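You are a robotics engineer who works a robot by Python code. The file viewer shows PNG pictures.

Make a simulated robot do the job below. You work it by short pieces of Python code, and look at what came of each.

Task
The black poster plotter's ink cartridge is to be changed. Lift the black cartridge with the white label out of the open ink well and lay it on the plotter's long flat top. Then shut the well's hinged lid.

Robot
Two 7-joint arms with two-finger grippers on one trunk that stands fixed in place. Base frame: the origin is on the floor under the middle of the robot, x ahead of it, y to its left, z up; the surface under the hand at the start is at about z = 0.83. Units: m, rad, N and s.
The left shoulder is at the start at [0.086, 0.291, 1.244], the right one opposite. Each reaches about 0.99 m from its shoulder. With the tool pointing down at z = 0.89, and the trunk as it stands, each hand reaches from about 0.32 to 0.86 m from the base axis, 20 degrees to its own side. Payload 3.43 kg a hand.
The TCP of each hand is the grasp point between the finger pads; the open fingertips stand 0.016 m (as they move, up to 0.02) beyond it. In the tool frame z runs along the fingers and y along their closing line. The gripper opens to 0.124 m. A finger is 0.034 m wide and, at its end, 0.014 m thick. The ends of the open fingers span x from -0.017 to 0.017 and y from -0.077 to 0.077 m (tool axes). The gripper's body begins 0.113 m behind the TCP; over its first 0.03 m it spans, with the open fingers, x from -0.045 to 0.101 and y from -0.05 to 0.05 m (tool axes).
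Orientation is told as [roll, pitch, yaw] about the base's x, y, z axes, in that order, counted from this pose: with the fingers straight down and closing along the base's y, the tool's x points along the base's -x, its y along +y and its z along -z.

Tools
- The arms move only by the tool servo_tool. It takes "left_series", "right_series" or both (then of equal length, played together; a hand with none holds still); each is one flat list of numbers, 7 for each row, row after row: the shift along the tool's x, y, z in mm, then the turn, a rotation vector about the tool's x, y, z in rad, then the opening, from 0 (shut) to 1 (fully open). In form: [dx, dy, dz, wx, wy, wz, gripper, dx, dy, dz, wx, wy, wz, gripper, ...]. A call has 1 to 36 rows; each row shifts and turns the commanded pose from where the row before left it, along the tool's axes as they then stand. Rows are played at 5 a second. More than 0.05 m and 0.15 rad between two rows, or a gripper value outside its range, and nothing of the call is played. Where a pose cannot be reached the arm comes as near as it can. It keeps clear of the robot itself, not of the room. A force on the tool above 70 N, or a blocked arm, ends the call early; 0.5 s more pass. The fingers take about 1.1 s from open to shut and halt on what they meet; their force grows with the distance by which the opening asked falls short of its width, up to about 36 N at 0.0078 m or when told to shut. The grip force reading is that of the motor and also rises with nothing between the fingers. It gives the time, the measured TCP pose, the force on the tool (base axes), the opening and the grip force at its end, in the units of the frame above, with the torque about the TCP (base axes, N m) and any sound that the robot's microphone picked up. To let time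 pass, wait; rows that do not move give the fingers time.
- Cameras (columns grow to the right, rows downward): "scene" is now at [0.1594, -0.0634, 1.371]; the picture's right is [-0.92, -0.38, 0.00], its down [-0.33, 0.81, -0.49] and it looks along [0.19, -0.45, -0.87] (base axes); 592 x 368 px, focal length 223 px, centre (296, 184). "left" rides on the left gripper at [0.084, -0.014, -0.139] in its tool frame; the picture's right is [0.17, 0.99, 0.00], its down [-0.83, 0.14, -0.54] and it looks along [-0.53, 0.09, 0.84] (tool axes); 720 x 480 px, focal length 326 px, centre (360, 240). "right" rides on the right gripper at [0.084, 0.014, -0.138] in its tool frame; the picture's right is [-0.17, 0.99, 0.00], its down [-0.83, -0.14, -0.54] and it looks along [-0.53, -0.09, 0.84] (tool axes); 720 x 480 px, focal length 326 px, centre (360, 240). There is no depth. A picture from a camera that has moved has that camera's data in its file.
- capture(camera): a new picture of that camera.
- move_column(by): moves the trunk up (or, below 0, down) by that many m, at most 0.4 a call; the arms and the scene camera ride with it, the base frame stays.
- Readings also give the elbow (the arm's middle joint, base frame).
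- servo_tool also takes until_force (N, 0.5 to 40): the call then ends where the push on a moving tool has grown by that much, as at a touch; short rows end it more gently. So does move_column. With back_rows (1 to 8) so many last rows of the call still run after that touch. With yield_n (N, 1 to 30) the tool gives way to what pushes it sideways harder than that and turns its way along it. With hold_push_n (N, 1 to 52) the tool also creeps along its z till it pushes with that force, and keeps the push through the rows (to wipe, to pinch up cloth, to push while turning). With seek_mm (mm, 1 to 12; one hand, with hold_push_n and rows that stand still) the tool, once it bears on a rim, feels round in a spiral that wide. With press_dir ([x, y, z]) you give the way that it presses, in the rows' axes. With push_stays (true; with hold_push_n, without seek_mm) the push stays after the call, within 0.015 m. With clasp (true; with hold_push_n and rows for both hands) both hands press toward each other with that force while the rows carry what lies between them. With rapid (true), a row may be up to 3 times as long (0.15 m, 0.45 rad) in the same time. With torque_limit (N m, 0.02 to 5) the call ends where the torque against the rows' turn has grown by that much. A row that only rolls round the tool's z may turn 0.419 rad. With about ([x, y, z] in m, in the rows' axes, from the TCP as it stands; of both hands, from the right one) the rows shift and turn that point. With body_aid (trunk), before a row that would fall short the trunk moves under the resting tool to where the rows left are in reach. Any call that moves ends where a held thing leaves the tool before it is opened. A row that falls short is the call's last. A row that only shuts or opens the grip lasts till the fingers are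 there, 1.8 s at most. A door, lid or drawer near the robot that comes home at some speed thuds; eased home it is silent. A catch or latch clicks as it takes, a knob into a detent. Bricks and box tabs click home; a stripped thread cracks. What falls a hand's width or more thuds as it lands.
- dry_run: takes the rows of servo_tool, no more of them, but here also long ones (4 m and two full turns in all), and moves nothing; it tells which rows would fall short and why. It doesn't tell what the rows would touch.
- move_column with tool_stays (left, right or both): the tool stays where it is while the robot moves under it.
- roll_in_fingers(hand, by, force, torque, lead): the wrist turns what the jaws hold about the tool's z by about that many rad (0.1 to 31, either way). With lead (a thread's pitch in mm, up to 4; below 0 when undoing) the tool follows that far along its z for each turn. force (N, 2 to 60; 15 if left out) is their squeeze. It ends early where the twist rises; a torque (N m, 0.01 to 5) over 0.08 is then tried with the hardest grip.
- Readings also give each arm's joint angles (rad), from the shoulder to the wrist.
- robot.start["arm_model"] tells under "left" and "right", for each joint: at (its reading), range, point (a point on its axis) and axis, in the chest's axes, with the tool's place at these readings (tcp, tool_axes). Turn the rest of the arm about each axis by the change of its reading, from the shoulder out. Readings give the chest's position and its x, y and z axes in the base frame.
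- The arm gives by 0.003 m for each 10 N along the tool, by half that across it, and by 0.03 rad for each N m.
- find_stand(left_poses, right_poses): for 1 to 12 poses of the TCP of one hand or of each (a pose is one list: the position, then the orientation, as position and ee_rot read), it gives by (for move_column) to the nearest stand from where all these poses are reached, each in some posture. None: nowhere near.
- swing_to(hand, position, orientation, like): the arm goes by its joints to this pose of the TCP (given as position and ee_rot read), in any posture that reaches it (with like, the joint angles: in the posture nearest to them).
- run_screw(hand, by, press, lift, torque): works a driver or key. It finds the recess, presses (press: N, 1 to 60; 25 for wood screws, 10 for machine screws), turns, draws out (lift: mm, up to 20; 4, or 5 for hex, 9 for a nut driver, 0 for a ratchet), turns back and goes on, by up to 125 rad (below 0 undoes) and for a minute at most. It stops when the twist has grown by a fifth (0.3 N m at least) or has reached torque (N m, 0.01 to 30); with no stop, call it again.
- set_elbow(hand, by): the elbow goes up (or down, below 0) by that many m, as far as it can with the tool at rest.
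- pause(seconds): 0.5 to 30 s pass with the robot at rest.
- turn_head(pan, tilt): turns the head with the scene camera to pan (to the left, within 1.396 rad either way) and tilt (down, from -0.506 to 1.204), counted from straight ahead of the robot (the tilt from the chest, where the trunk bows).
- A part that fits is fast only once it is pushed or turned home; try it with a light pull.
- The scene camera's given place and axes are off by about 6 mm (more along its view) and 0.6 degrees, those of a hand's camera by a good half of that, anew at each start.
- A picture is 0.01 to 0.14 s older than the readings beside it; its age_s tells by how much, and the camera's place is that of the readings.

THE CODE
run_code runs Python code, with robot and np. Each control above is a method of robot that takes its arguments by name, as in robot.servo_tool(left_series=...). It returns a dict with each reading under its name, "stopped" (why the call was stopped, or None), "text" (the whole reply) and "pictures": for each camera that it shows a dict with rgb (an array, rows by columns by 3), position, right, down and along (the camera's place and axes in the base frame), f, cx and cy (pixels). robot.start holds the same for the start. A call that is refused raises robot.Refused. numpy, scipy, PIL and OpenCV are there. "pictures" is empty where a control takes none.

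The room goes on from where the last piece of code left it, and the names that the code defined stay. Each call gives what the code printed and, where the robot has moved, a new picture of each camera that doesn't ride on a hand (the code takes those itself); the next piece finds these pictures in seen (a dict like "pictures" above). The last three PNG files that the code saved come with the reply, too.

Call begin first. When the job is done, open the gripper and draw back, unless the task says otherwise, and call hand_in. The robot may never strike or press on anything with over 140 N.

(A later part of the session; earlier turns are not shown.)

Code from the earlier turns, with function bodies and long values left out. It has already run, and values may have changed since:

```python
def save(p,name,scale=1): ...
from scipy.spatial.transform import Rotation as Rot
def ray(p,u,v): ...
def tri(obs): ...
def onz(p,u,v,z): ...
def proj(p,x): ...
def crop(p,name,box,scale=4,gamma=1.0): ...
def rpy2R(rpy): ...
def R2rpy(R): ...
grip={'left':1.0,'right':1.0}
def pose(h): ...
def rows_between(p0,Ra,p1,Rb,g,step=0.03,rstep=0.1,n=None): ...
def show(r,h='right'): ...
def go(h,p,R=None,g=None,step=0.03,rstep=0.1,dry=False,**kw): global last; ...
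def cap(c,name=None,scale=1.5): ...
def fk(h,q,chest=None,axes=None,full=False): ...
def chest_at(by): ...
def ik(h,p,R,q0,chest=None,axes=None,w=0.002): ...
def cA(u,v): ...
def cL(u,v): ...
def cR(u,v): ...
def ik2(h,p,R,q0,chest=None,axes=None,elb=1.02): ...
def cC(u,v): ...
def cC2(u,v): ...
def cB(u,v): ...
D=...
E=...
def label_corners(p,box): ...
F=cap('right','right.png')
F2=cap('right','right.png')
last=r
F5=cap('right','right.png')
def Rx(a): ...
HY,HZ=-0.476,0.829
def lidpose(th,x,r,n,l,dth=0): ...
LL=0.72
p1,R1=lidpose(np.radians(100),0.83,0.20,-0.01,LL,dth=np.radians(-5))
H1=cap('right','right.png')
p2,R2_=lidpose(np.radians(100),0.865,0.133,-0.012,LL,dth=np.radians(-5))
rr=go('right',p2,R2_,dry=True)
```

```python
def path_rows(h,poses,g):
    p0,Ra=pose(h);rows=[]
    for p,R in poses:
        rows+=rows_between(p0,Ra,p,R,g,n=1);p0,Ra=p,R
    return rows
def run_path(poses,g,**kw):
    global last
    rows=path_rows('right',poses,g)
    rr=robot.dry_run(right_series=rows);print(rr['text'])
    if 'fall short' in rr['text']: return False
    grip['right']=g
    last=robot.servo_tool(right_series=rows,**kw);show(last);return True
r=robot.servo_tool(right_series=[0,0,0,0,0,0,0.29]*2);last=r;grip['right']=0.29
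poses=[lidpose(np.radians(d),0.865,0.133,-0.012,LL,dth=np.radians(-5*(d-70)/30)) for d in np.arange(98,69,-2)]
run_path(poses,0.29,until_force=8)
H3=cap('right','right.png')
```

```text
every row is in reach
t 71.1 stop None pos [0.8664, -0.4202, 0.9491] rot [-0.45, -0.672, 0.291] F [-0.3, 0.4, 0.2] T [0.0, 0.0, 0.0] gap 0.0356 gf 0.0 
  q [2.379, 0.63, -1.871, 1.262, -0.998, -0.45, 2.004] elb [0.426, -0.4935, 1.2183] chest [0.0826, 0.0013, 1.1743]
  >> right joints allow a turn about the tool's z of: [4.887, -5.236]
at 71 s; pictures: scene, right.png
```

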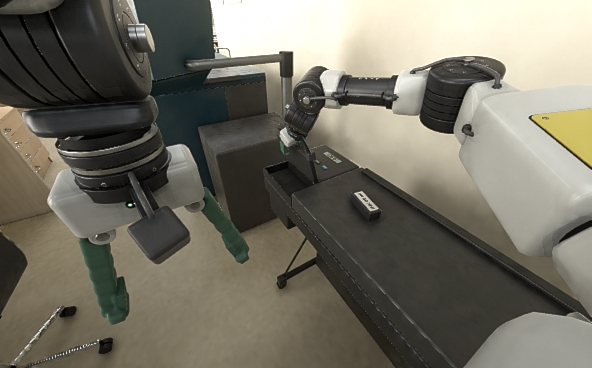

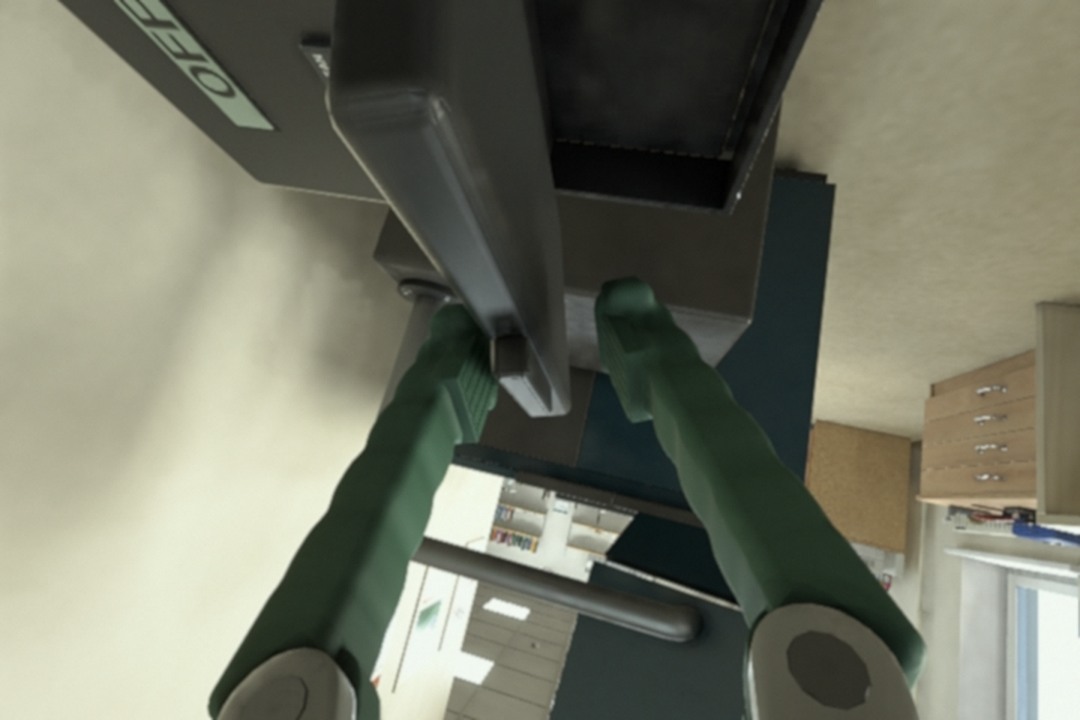

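```python
poses=[lidpose(np.radians(d),0.865,0.133,-0.012,LL) for d in np.arange(68,39,-2)]
run_path(poses,0.29,until_force=8)
r=robot.pause(seconds=0.8);last=r;show(r)
H4=cap('right','right.png')
```

```text
every row is in reach
t 74.6 stop None pos [0.865, -0.3676, 0.9055] rot [-1.008, -0.437, 0.594] F [-0.2, -1.0, 0.4] T [-0.01, 0.03, 0.03] gap 0.0356 gf 0.0 
  q [2.267, 0.272, -2.053, 1.105, -1.206, -0.787, 2.089] elb [0.4768, -0.3657, 1.1906] chest [0.0822, 0.0008, 1.1807]
  >> right joints allow a turn about the tool's z of: [4.538, -5.411]
t 75.4 stop None pos [0.8652, -0.3673, 0.9054] rot [-1.008, -0.437, 0.59] F [-0.2, -0.3, -0.5] T [0.0, -0.05, 0.0] gap 0.0356 gf 0.1 
  q [2.267, 0.272, -2.053, 1.103, -1.206, -0.785, 2.087] elb [0.4768, -0.3657, 1.1906] chest [0.0822, 0.0008, 1.1807]
at 75 s; pictures: scene, right.png
```

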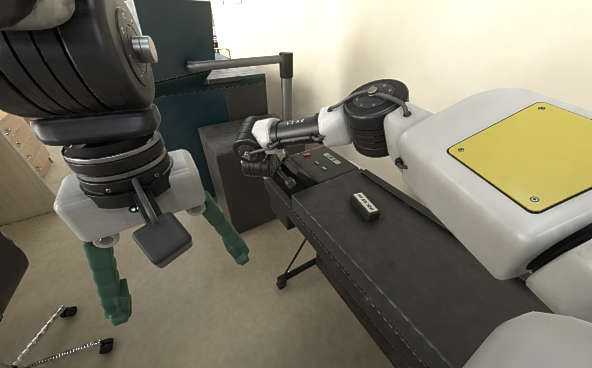

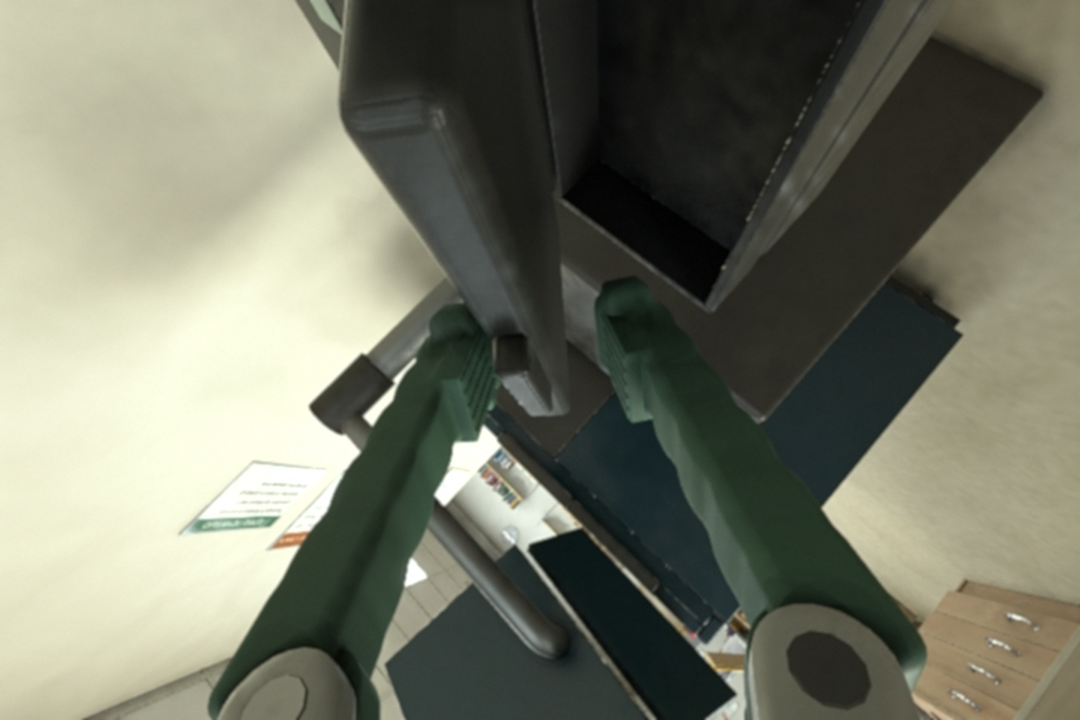

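```python
poses=[lidpose(np.radians(d),0.865,0.134,-0.012,LL,dth=np.radians((40-d)*0.6)) for d in np.arange(38,17,-2)]
run_path(poses,0.29,until_force=8)
r=robot.pause(seconds=0.8);last=r;show(r)
H5=cap('right','right.png')
```

```text
every row is in reach
t 78.0 stop None pos [0.8647, -0.3429, 0.8592] rot [-1.141, -0.344, 0.64] F [1.6, 0.1, 0.1] T [-0.02, -0.04, -0.01] gap 0.0356 gf 0.1 
  q [2.142, 0.122, -2.107, 0.911, -1.211, -0.871, 2.054] elb [0.4835, -0.3099, 1.1374] chest [0.0823, 0.001, 1.1806]
  >> right joints allow a turn about the tool's z of: [4.538, -5.236]
t 78.8 stop None pos [0.8646, -0.3429, 0.8592] rot [-1.139, -0.344, 0.642] F [0.8, -0.7, -0.4] T [0.03, 0.01, 0.0] gap 0.0356 gf 0.0 
  q [2.142, 0.122, -2.107, 0.913, -1.211, -0.871, 2.054] elb [0.4827, -0.3115, 1.1399] chest [0.0822, 0.0008, 1.1807]
at 79 s; pictures: scene, right.png
```

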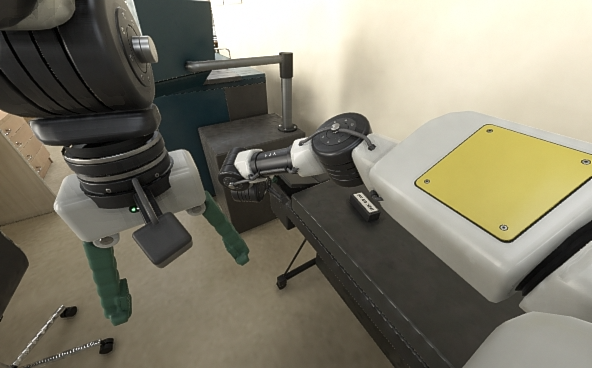

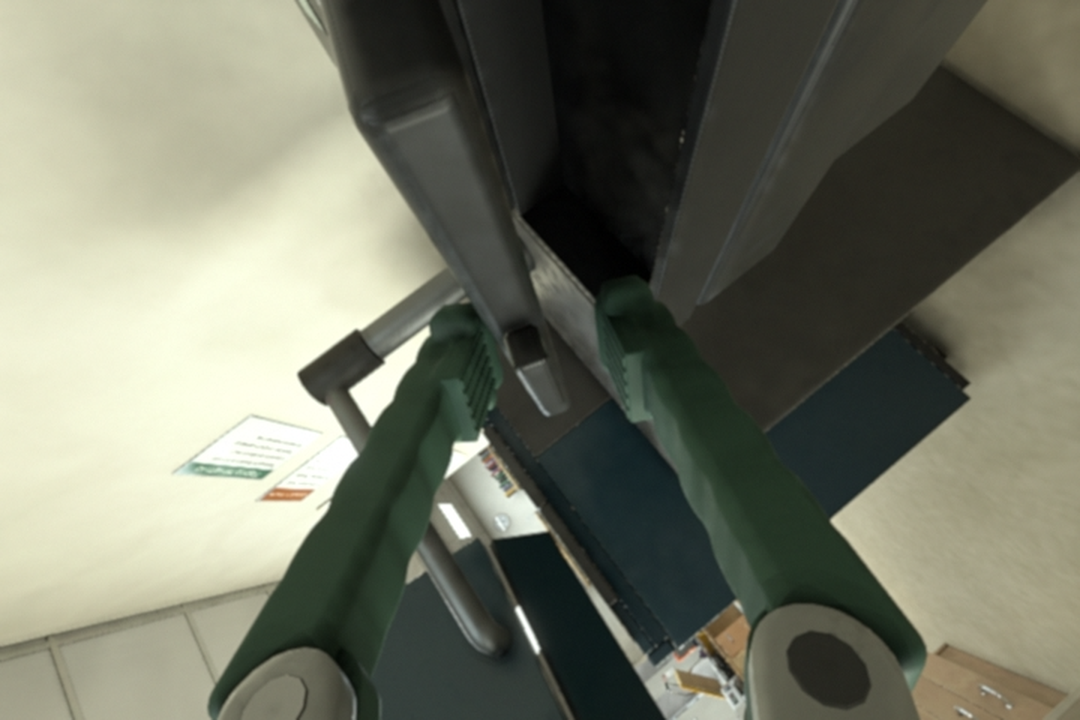

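```python
p,R=pose('right')
go('right',p-R[:,2]*0.055,R,step=0.008,until_force=6)
H6=cap('right','c1.png')
p,R=pose('right')
Rp=Rx(np.radians(-25))@rpy2R([0,-0.6,0])
tgt=np.array([0.835,-0.32,0.95])
rr=go('right',tgt,Rp,dry=True)
if 'fall short' not in rr['text']:
    go('right',tgt,Rp,g=0.0,step=0.012,rstep=0.05)
H7=cap('right','right.png')
```

```text
t 81.6 stop None pos [0.8279, -0.3092, 0.8811] rot [-1.147, -0.347, 0.644] F [0.9, 0.3, 0.7] T [-0.05, 0.01, 0.0] gap 0.0356 gf 0.0 
  q [2.18, 0.096, -2.079, 1.063, -1.452, -0.894, 2.299] elb [0.4857, -0.2999, 1.1581] chest [0.0806, -0.0006, 1.1817]
  >> right joints allow a turn about the tool's z of: [0.698, -5.411]
every row is in reach
t 84.7 stop None pos [0.8353, -0.3211, 0.9503] rot [-0.508, -0.534, 0.286] F [-0.1, -0.2, 0.2] T [0.0, -0.02, 0.01] gap 0.0 gf 34.2 
  q [2.395, 0.379, -1.866, 1.222, -1.297, -0.445, 2.244] elb [0.4634, -0.4055, 1.2387] chest [0.0817, -0.0004, 1.1792]
  >> right joints allow a turn about the tool's z of: [0.873, -5.585]
at 85 s; pictures: scene, c1.png, right.png
```

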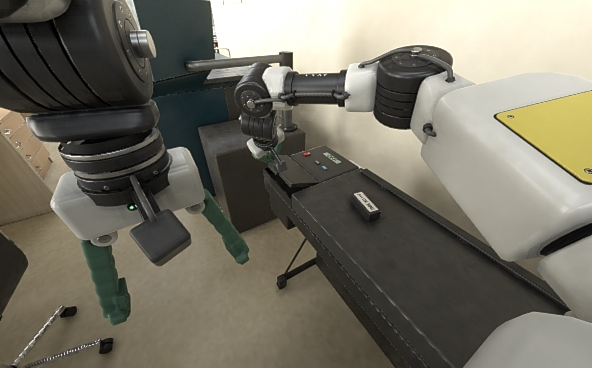

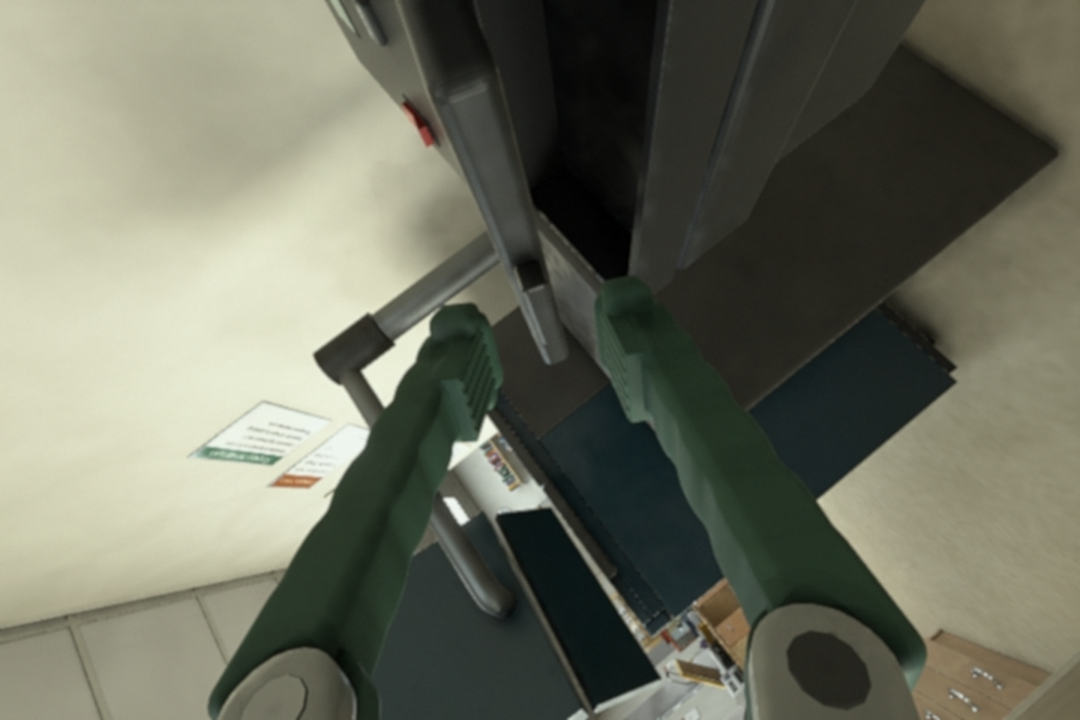

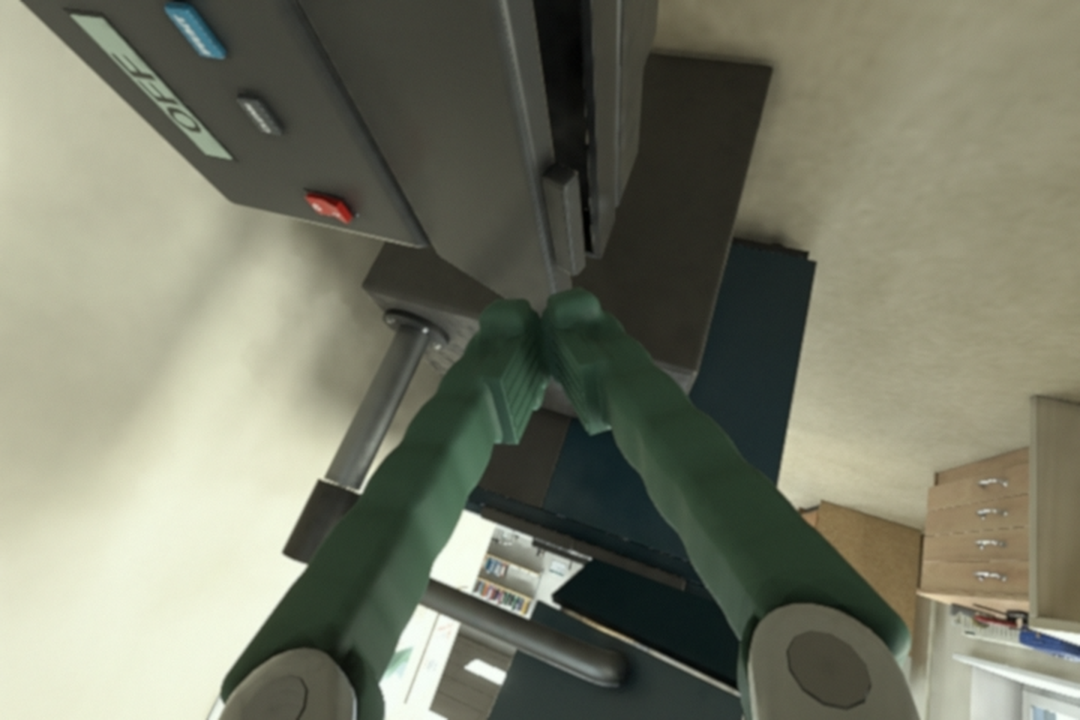

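```python
go('right',[0.862,-0.377,0.912],Rp,step=0.012)
rr=go('right',[0.862,-0.371,0.84],Rp,dry=True)
if 'fall short' not in rr['text']:
    go('right',[0.862,-0.371,0.84],Rp,step=0.0025,until_force=7)
r=robot.pause(seconds=0.6);last=r;show(r)
H8=cap('right','right.png')
```

```text
t 86.5 stop None pos [0.861, -0.3766, 0.9097] rot [-0.516, -0.537, 0.278] F [-0.5, 0.0, -0.5] T [0.0, 0.01, 0.01] gap 0.0 gf 34.0 
  q [2.323, 0.431, -1.897, 1.105, -1.143, -0.45, 2.082] elb [0.4593, -0.4275, 1.2095] chest [0.0819, -0.0002, 1.1791]
  >> right joints allow a turn about the tool's z of: [4.712, -5.411]
every row is in reach
t 92.5 stop stopped in row 27 (right hand): the force on the tool changed by as much as was asked; the commanded pose now lies on the row's line, as far along as the tool got pos [0.8624, -0.3727, 0.8512] rot [-0.521, -0.543, 0.282] F [0.1, 0.4, 2.1] T [-0.01, 0.03, 0.0] gap 0.0 gf 33.7 
  q [2.217, 0.41, -1.92, 1.068, -1.042, -0.499, 2.073] elb [0.4615, -0.4174, 1.174] chest [0.0817, 0.0, 1.1827]
  >> right joints allow a turn about the tool's z of: [4.538, -5.411]
  >> heard: thud
  >> stopped in row 27 (right hand): the force on the tool changed by as much as was asked; the commanded pose now lies on the row's line, as far along as the tool got
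t 93.1 stop None pos [0.8626, -0.3728, 0.8512] rot [-0.514, -0.536, 0.287] F [0.5, -1.0, 2.6] T [-0.01, 0.0, -0.03] gap 0.0 gf 34.2 
  q [2.218, 0.414, -1.918, 1.068, -1.04, -0.489, 2.061] elb [0.462, -0.4166, 1.1776] chest [0.0819, -0.0001, 1.1827]
at 93 s; pictures: scene, right.png
```

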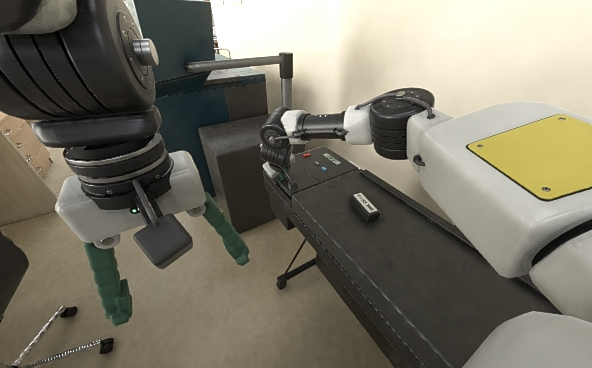

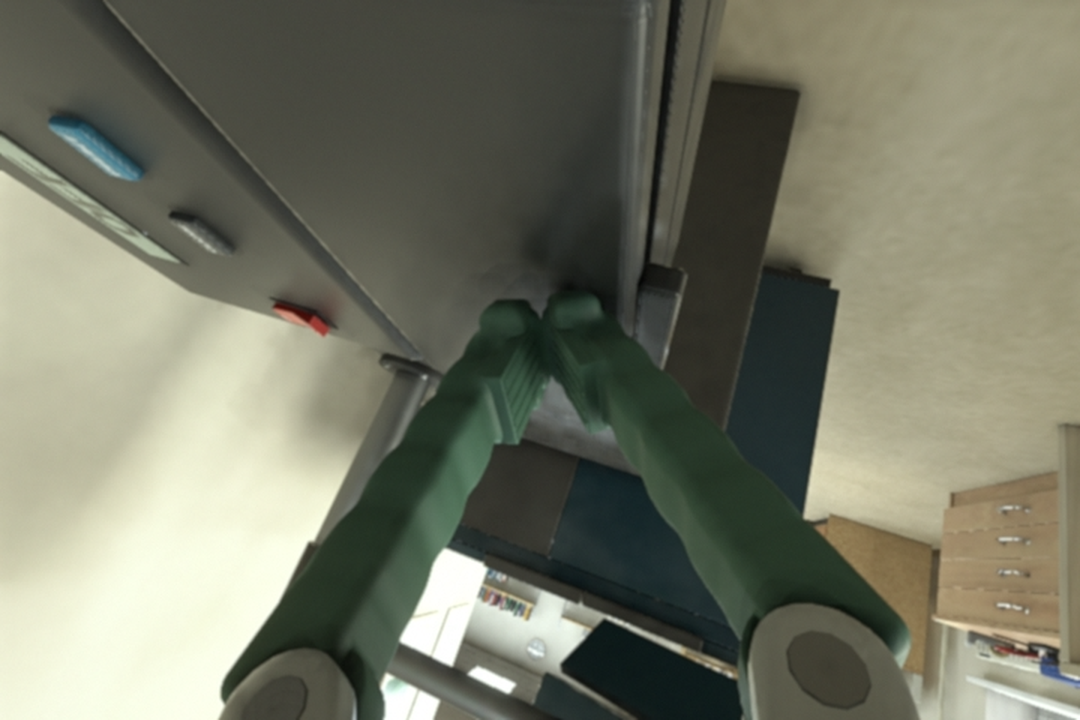

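```python
p,R=pose('right')
go('right',p+[-0.01,0.005,0.05],R,step=0.01)
Rv=Rx(np.radians(-25))@rpy2R([0,-0.45,0])
rr=go('right',[0.76,-0.30,0.96],Rv,g=1.0,dry=True)
if 'fall short' not in rr['text']:
    go('right',[0.76,-0.30,0.96],Rv,g=1.0,step=0.02,rstep=0.05)
J1=cap('right','right.png')
J2=cap('left')
crop(J2,'c1.png',(0,150,240,450),4,0.6)
```

```text
t 94.7 stop None pos [0.8538, -0.3685, 0.9005] rot [-0.513, -0.54, 0.284] F [-1.1, -0.4, 0.8] T [0.01, -0.02, -0.02] gap 0.0 gf 34.2 
  q [2.286, 0.442, -1.864, 1.141, -1.152, -0.494, 2.094] elb [0.4578, -0.4292, 1.2027] chest [0.0819, -0.0002, 1.1827]
  >> right joints allow a turn about the tool's z of: [4.712, -5.411]
every row is in reach
t 96.7 stop None pos [0.7595, -0.2984, 0.9593] rot [-0.479, -0.403, 0.201] F [0.1, -0.2, -0.8] T [0.03, 0.02, -0.04] gap 0.1239 gf 0.0 
  q [2.592, 0.305, -2.087, 1.429, -1.388, -0.161, 2.543] elb [0.4507, -0.379, 1.2975] chest [0.0838, -0.0007, 1.1742]
  >> right joints allow a turn about the tool's z of: [0.349, -5.76]
at 97 s; pictures: scene, right.png, c1.png
```

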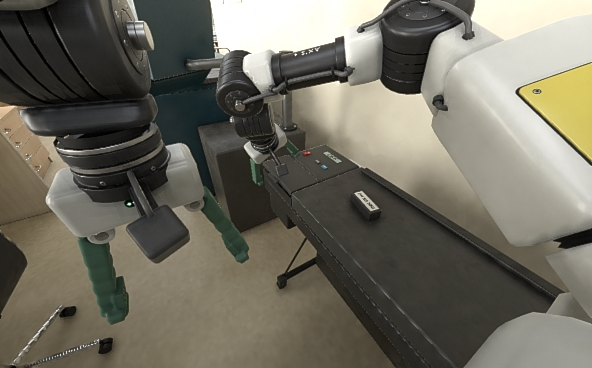

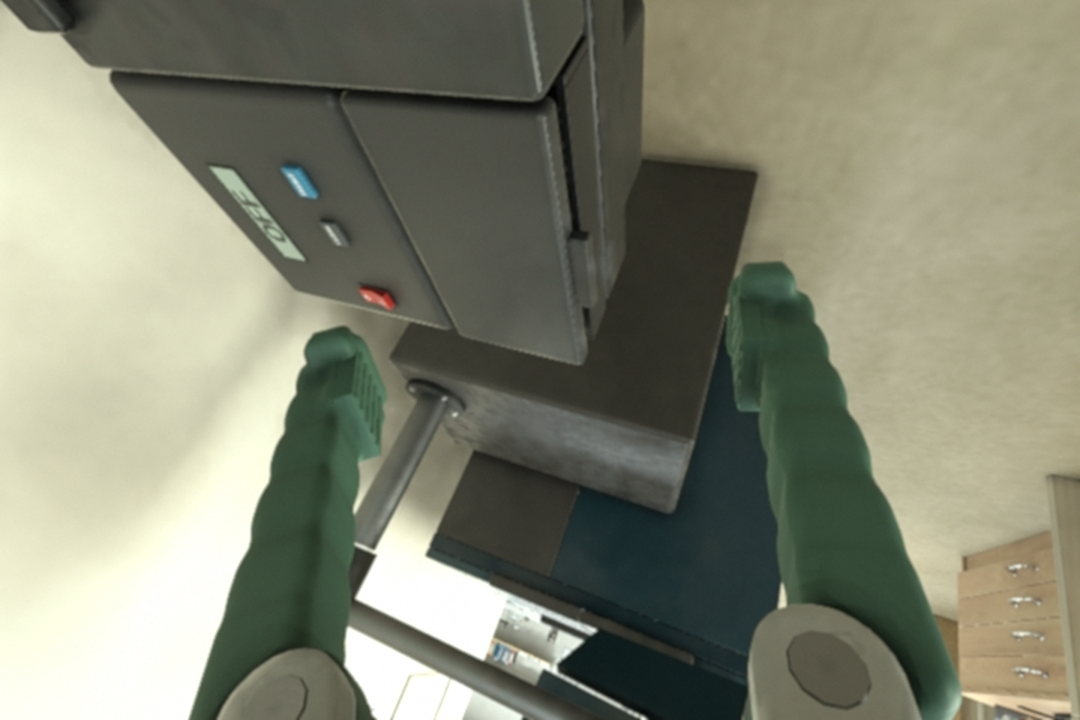

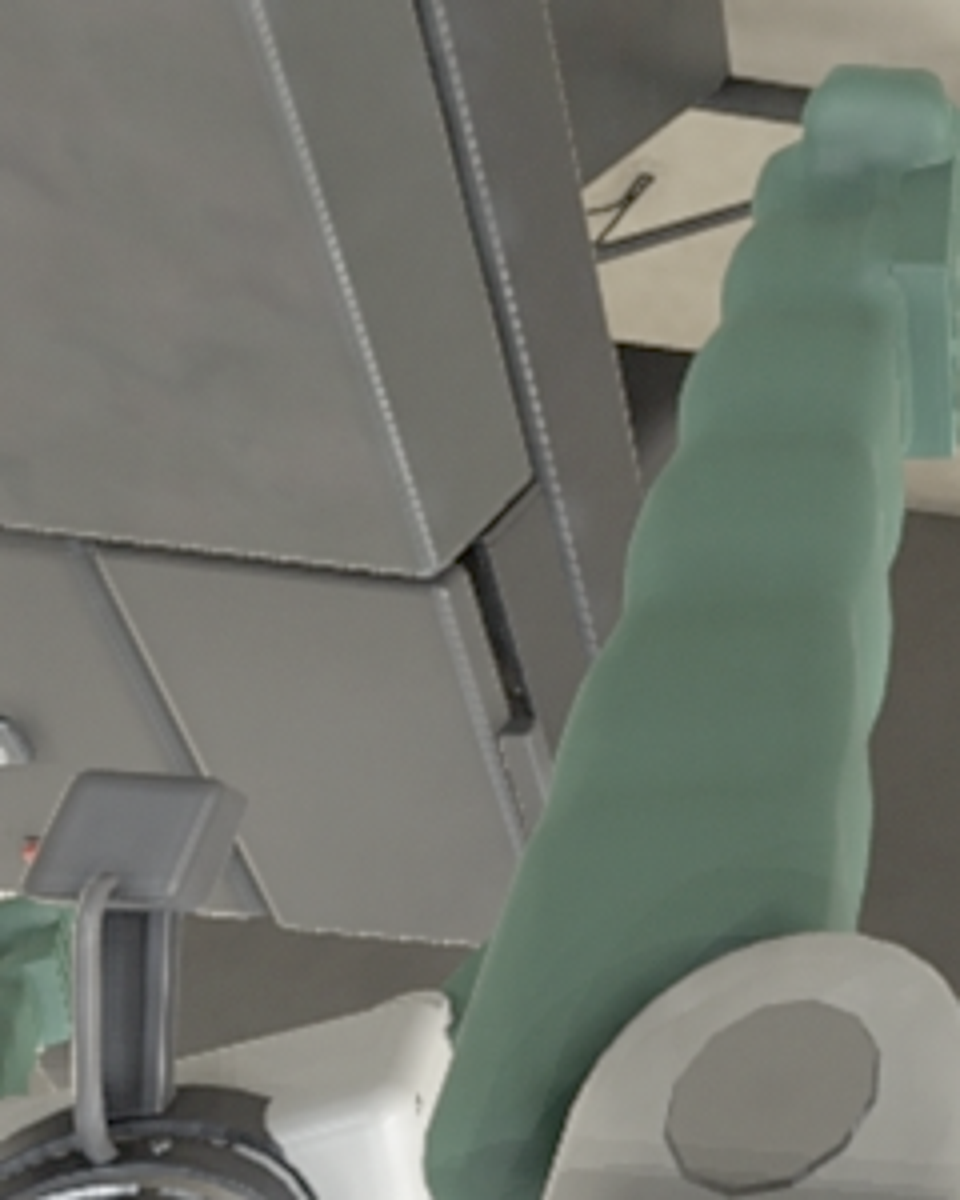

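```python
def cJ(u,v): return (J2,u/4-0.5,150+v/4-0.5)
print('top corner',tri([(J1,538/1.5,93/1.5),cJ(432,570)]))
print('lid front corner',tri([(J1,547/1.5,108/1.5),cJ(441,592)]))
print('lid rear corner',tri([(J1,343/1.5,96/1.5),cJ(97,552)]))
print('lid rear far corner',tri([(J1,458/1.5,333/1.5),cJ(281,925)]))
print('top edge y @0.829',onz(J1,524/1.5,0,0.829),onz(J1,538/1.5,93/1.5,0.829),'lid edge',onz(J1,547/1.5,108/1.5,0.829),onz(J1,579/1.5,360/1.5,0.829))
print('L top edge',onz(*cJ(255,0),0.829),onz(*cJ(432,570),0.829),'lid',onz(*cJ(441,592),0.829),onz(*cJ(520,850),0.829))
Rf=rpy2R([0,-0.45,-0.1])
rr=go('right',[0.68,-0.45,1.03],Rf,dry=True)
if 'fall short' not in rr['text']:
    go('right',[0.68,-0.45,1.03],Rf,step=0.02,rstep=0.05)
r=robot.pause(seconds=2);last=r
K=cap('right','right.png')
K2=cap('left');crop(K2,'c1.png',(0,150,240,450),4,0.6)
K3=cap('scene');crop(K3,'c2.png',(240,110,440,270),5,0.7)
```

```text
top corner (array([ 0.7549, -0.3537,  0.8239]), [0.0008, 0.0008])
lid front corner (array([ 0.7564, -0.3455,  0.833 ]), [0.0004, 0.0004])
lid rear corner (array([ 0.7664, -0.4794,  0.8228]), [0.0012, 0.0012])
lid rear far corner (array([ 0.9842, -0.4668,  0.8375]), [0.0002, 0.0002])
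top edge y @0.829 [ 0.7139 -0.3503  0.829 ] [ 0.7523 -0.3506  0.829 ] lid edge [ 0.7594 -0.3471  0.829 ] [ 0.9953 -0.3515  0.829 ]
L top edge [ 0.5232 -0.3464  0.829 ] [ 0.749  -0.3498  0.829 ] lid [ 0.7605 -0.3491  0.829 ] [ 0.9208 -0.3519  0.829 ]
every row is in reach
t 99.2 stop None pos [0.6786, -0.4503, 1.0314] rot [0.0, -0.448, -0.1] F [1.0, 0.1, -0.9] T [0.04, 0.03, 0.0] gap 0.1239 gf 0.0 
  q [2.789, 0.953, -1.967, 1.712, -1.326, 0.023, 2.409] elb [0.3078, -0.5857, 1.2953] chest [0.0822, -0.0007, 1.1753]
  >> right joints allow a turn about the tool's z of: [0.524, -5.411]
at 101 s; pictures: scene, right.png, c1.png, c2.png
```

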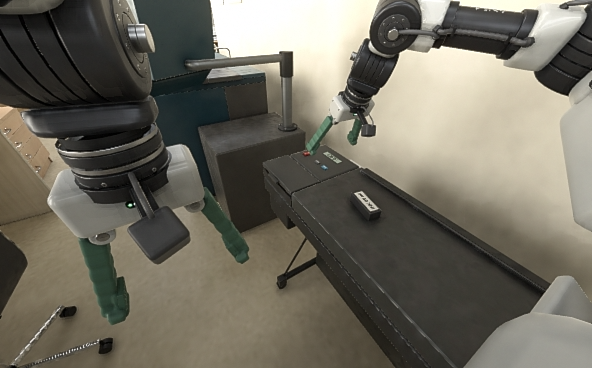

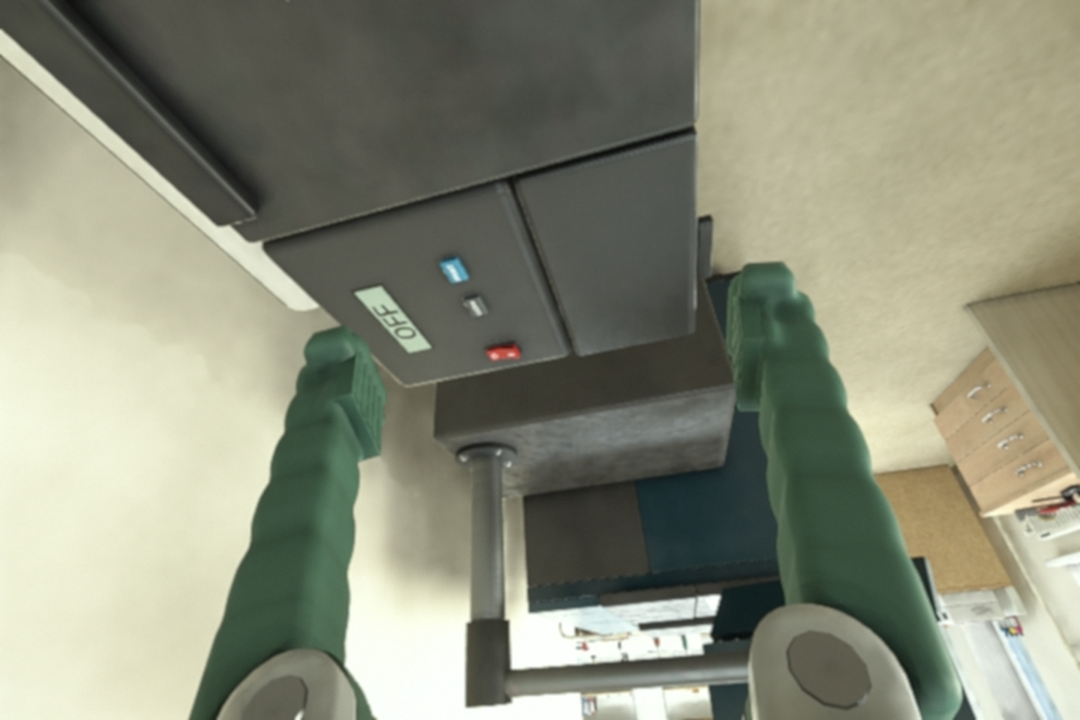

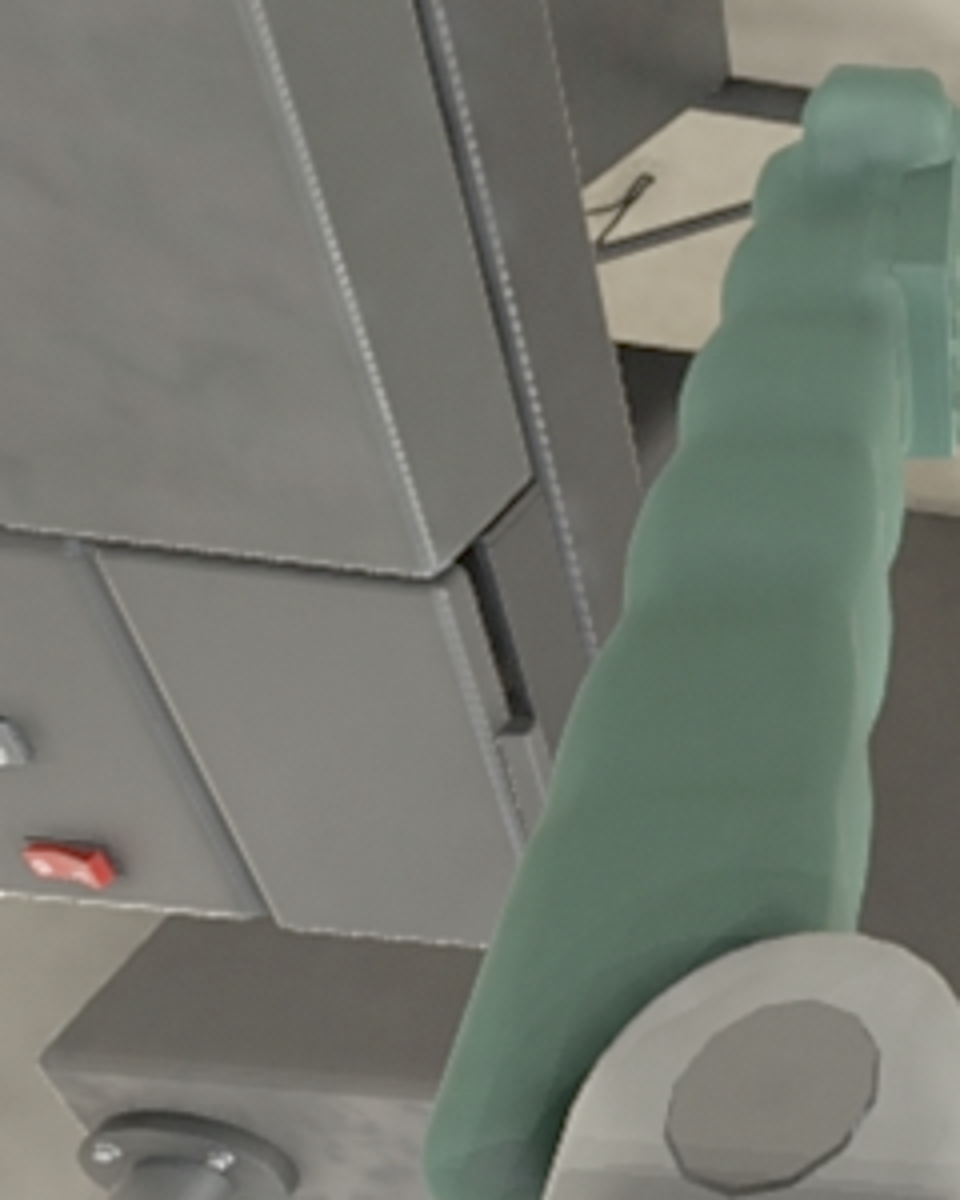

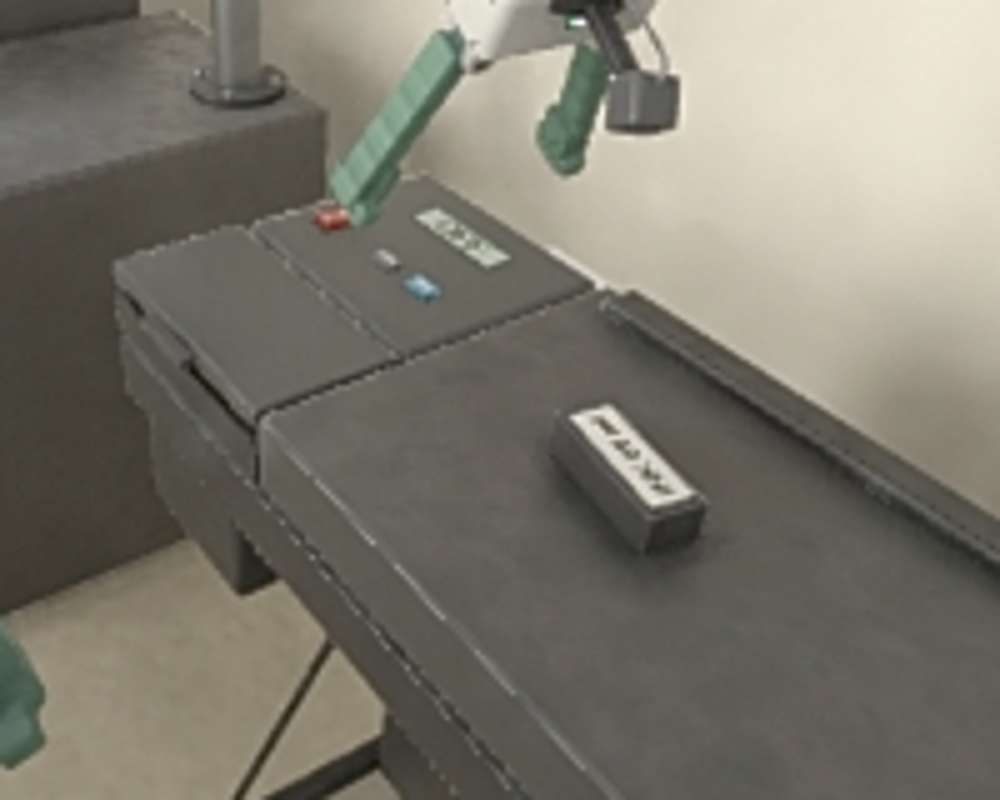

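Request:
hand_in()

```text
Handed in.
```

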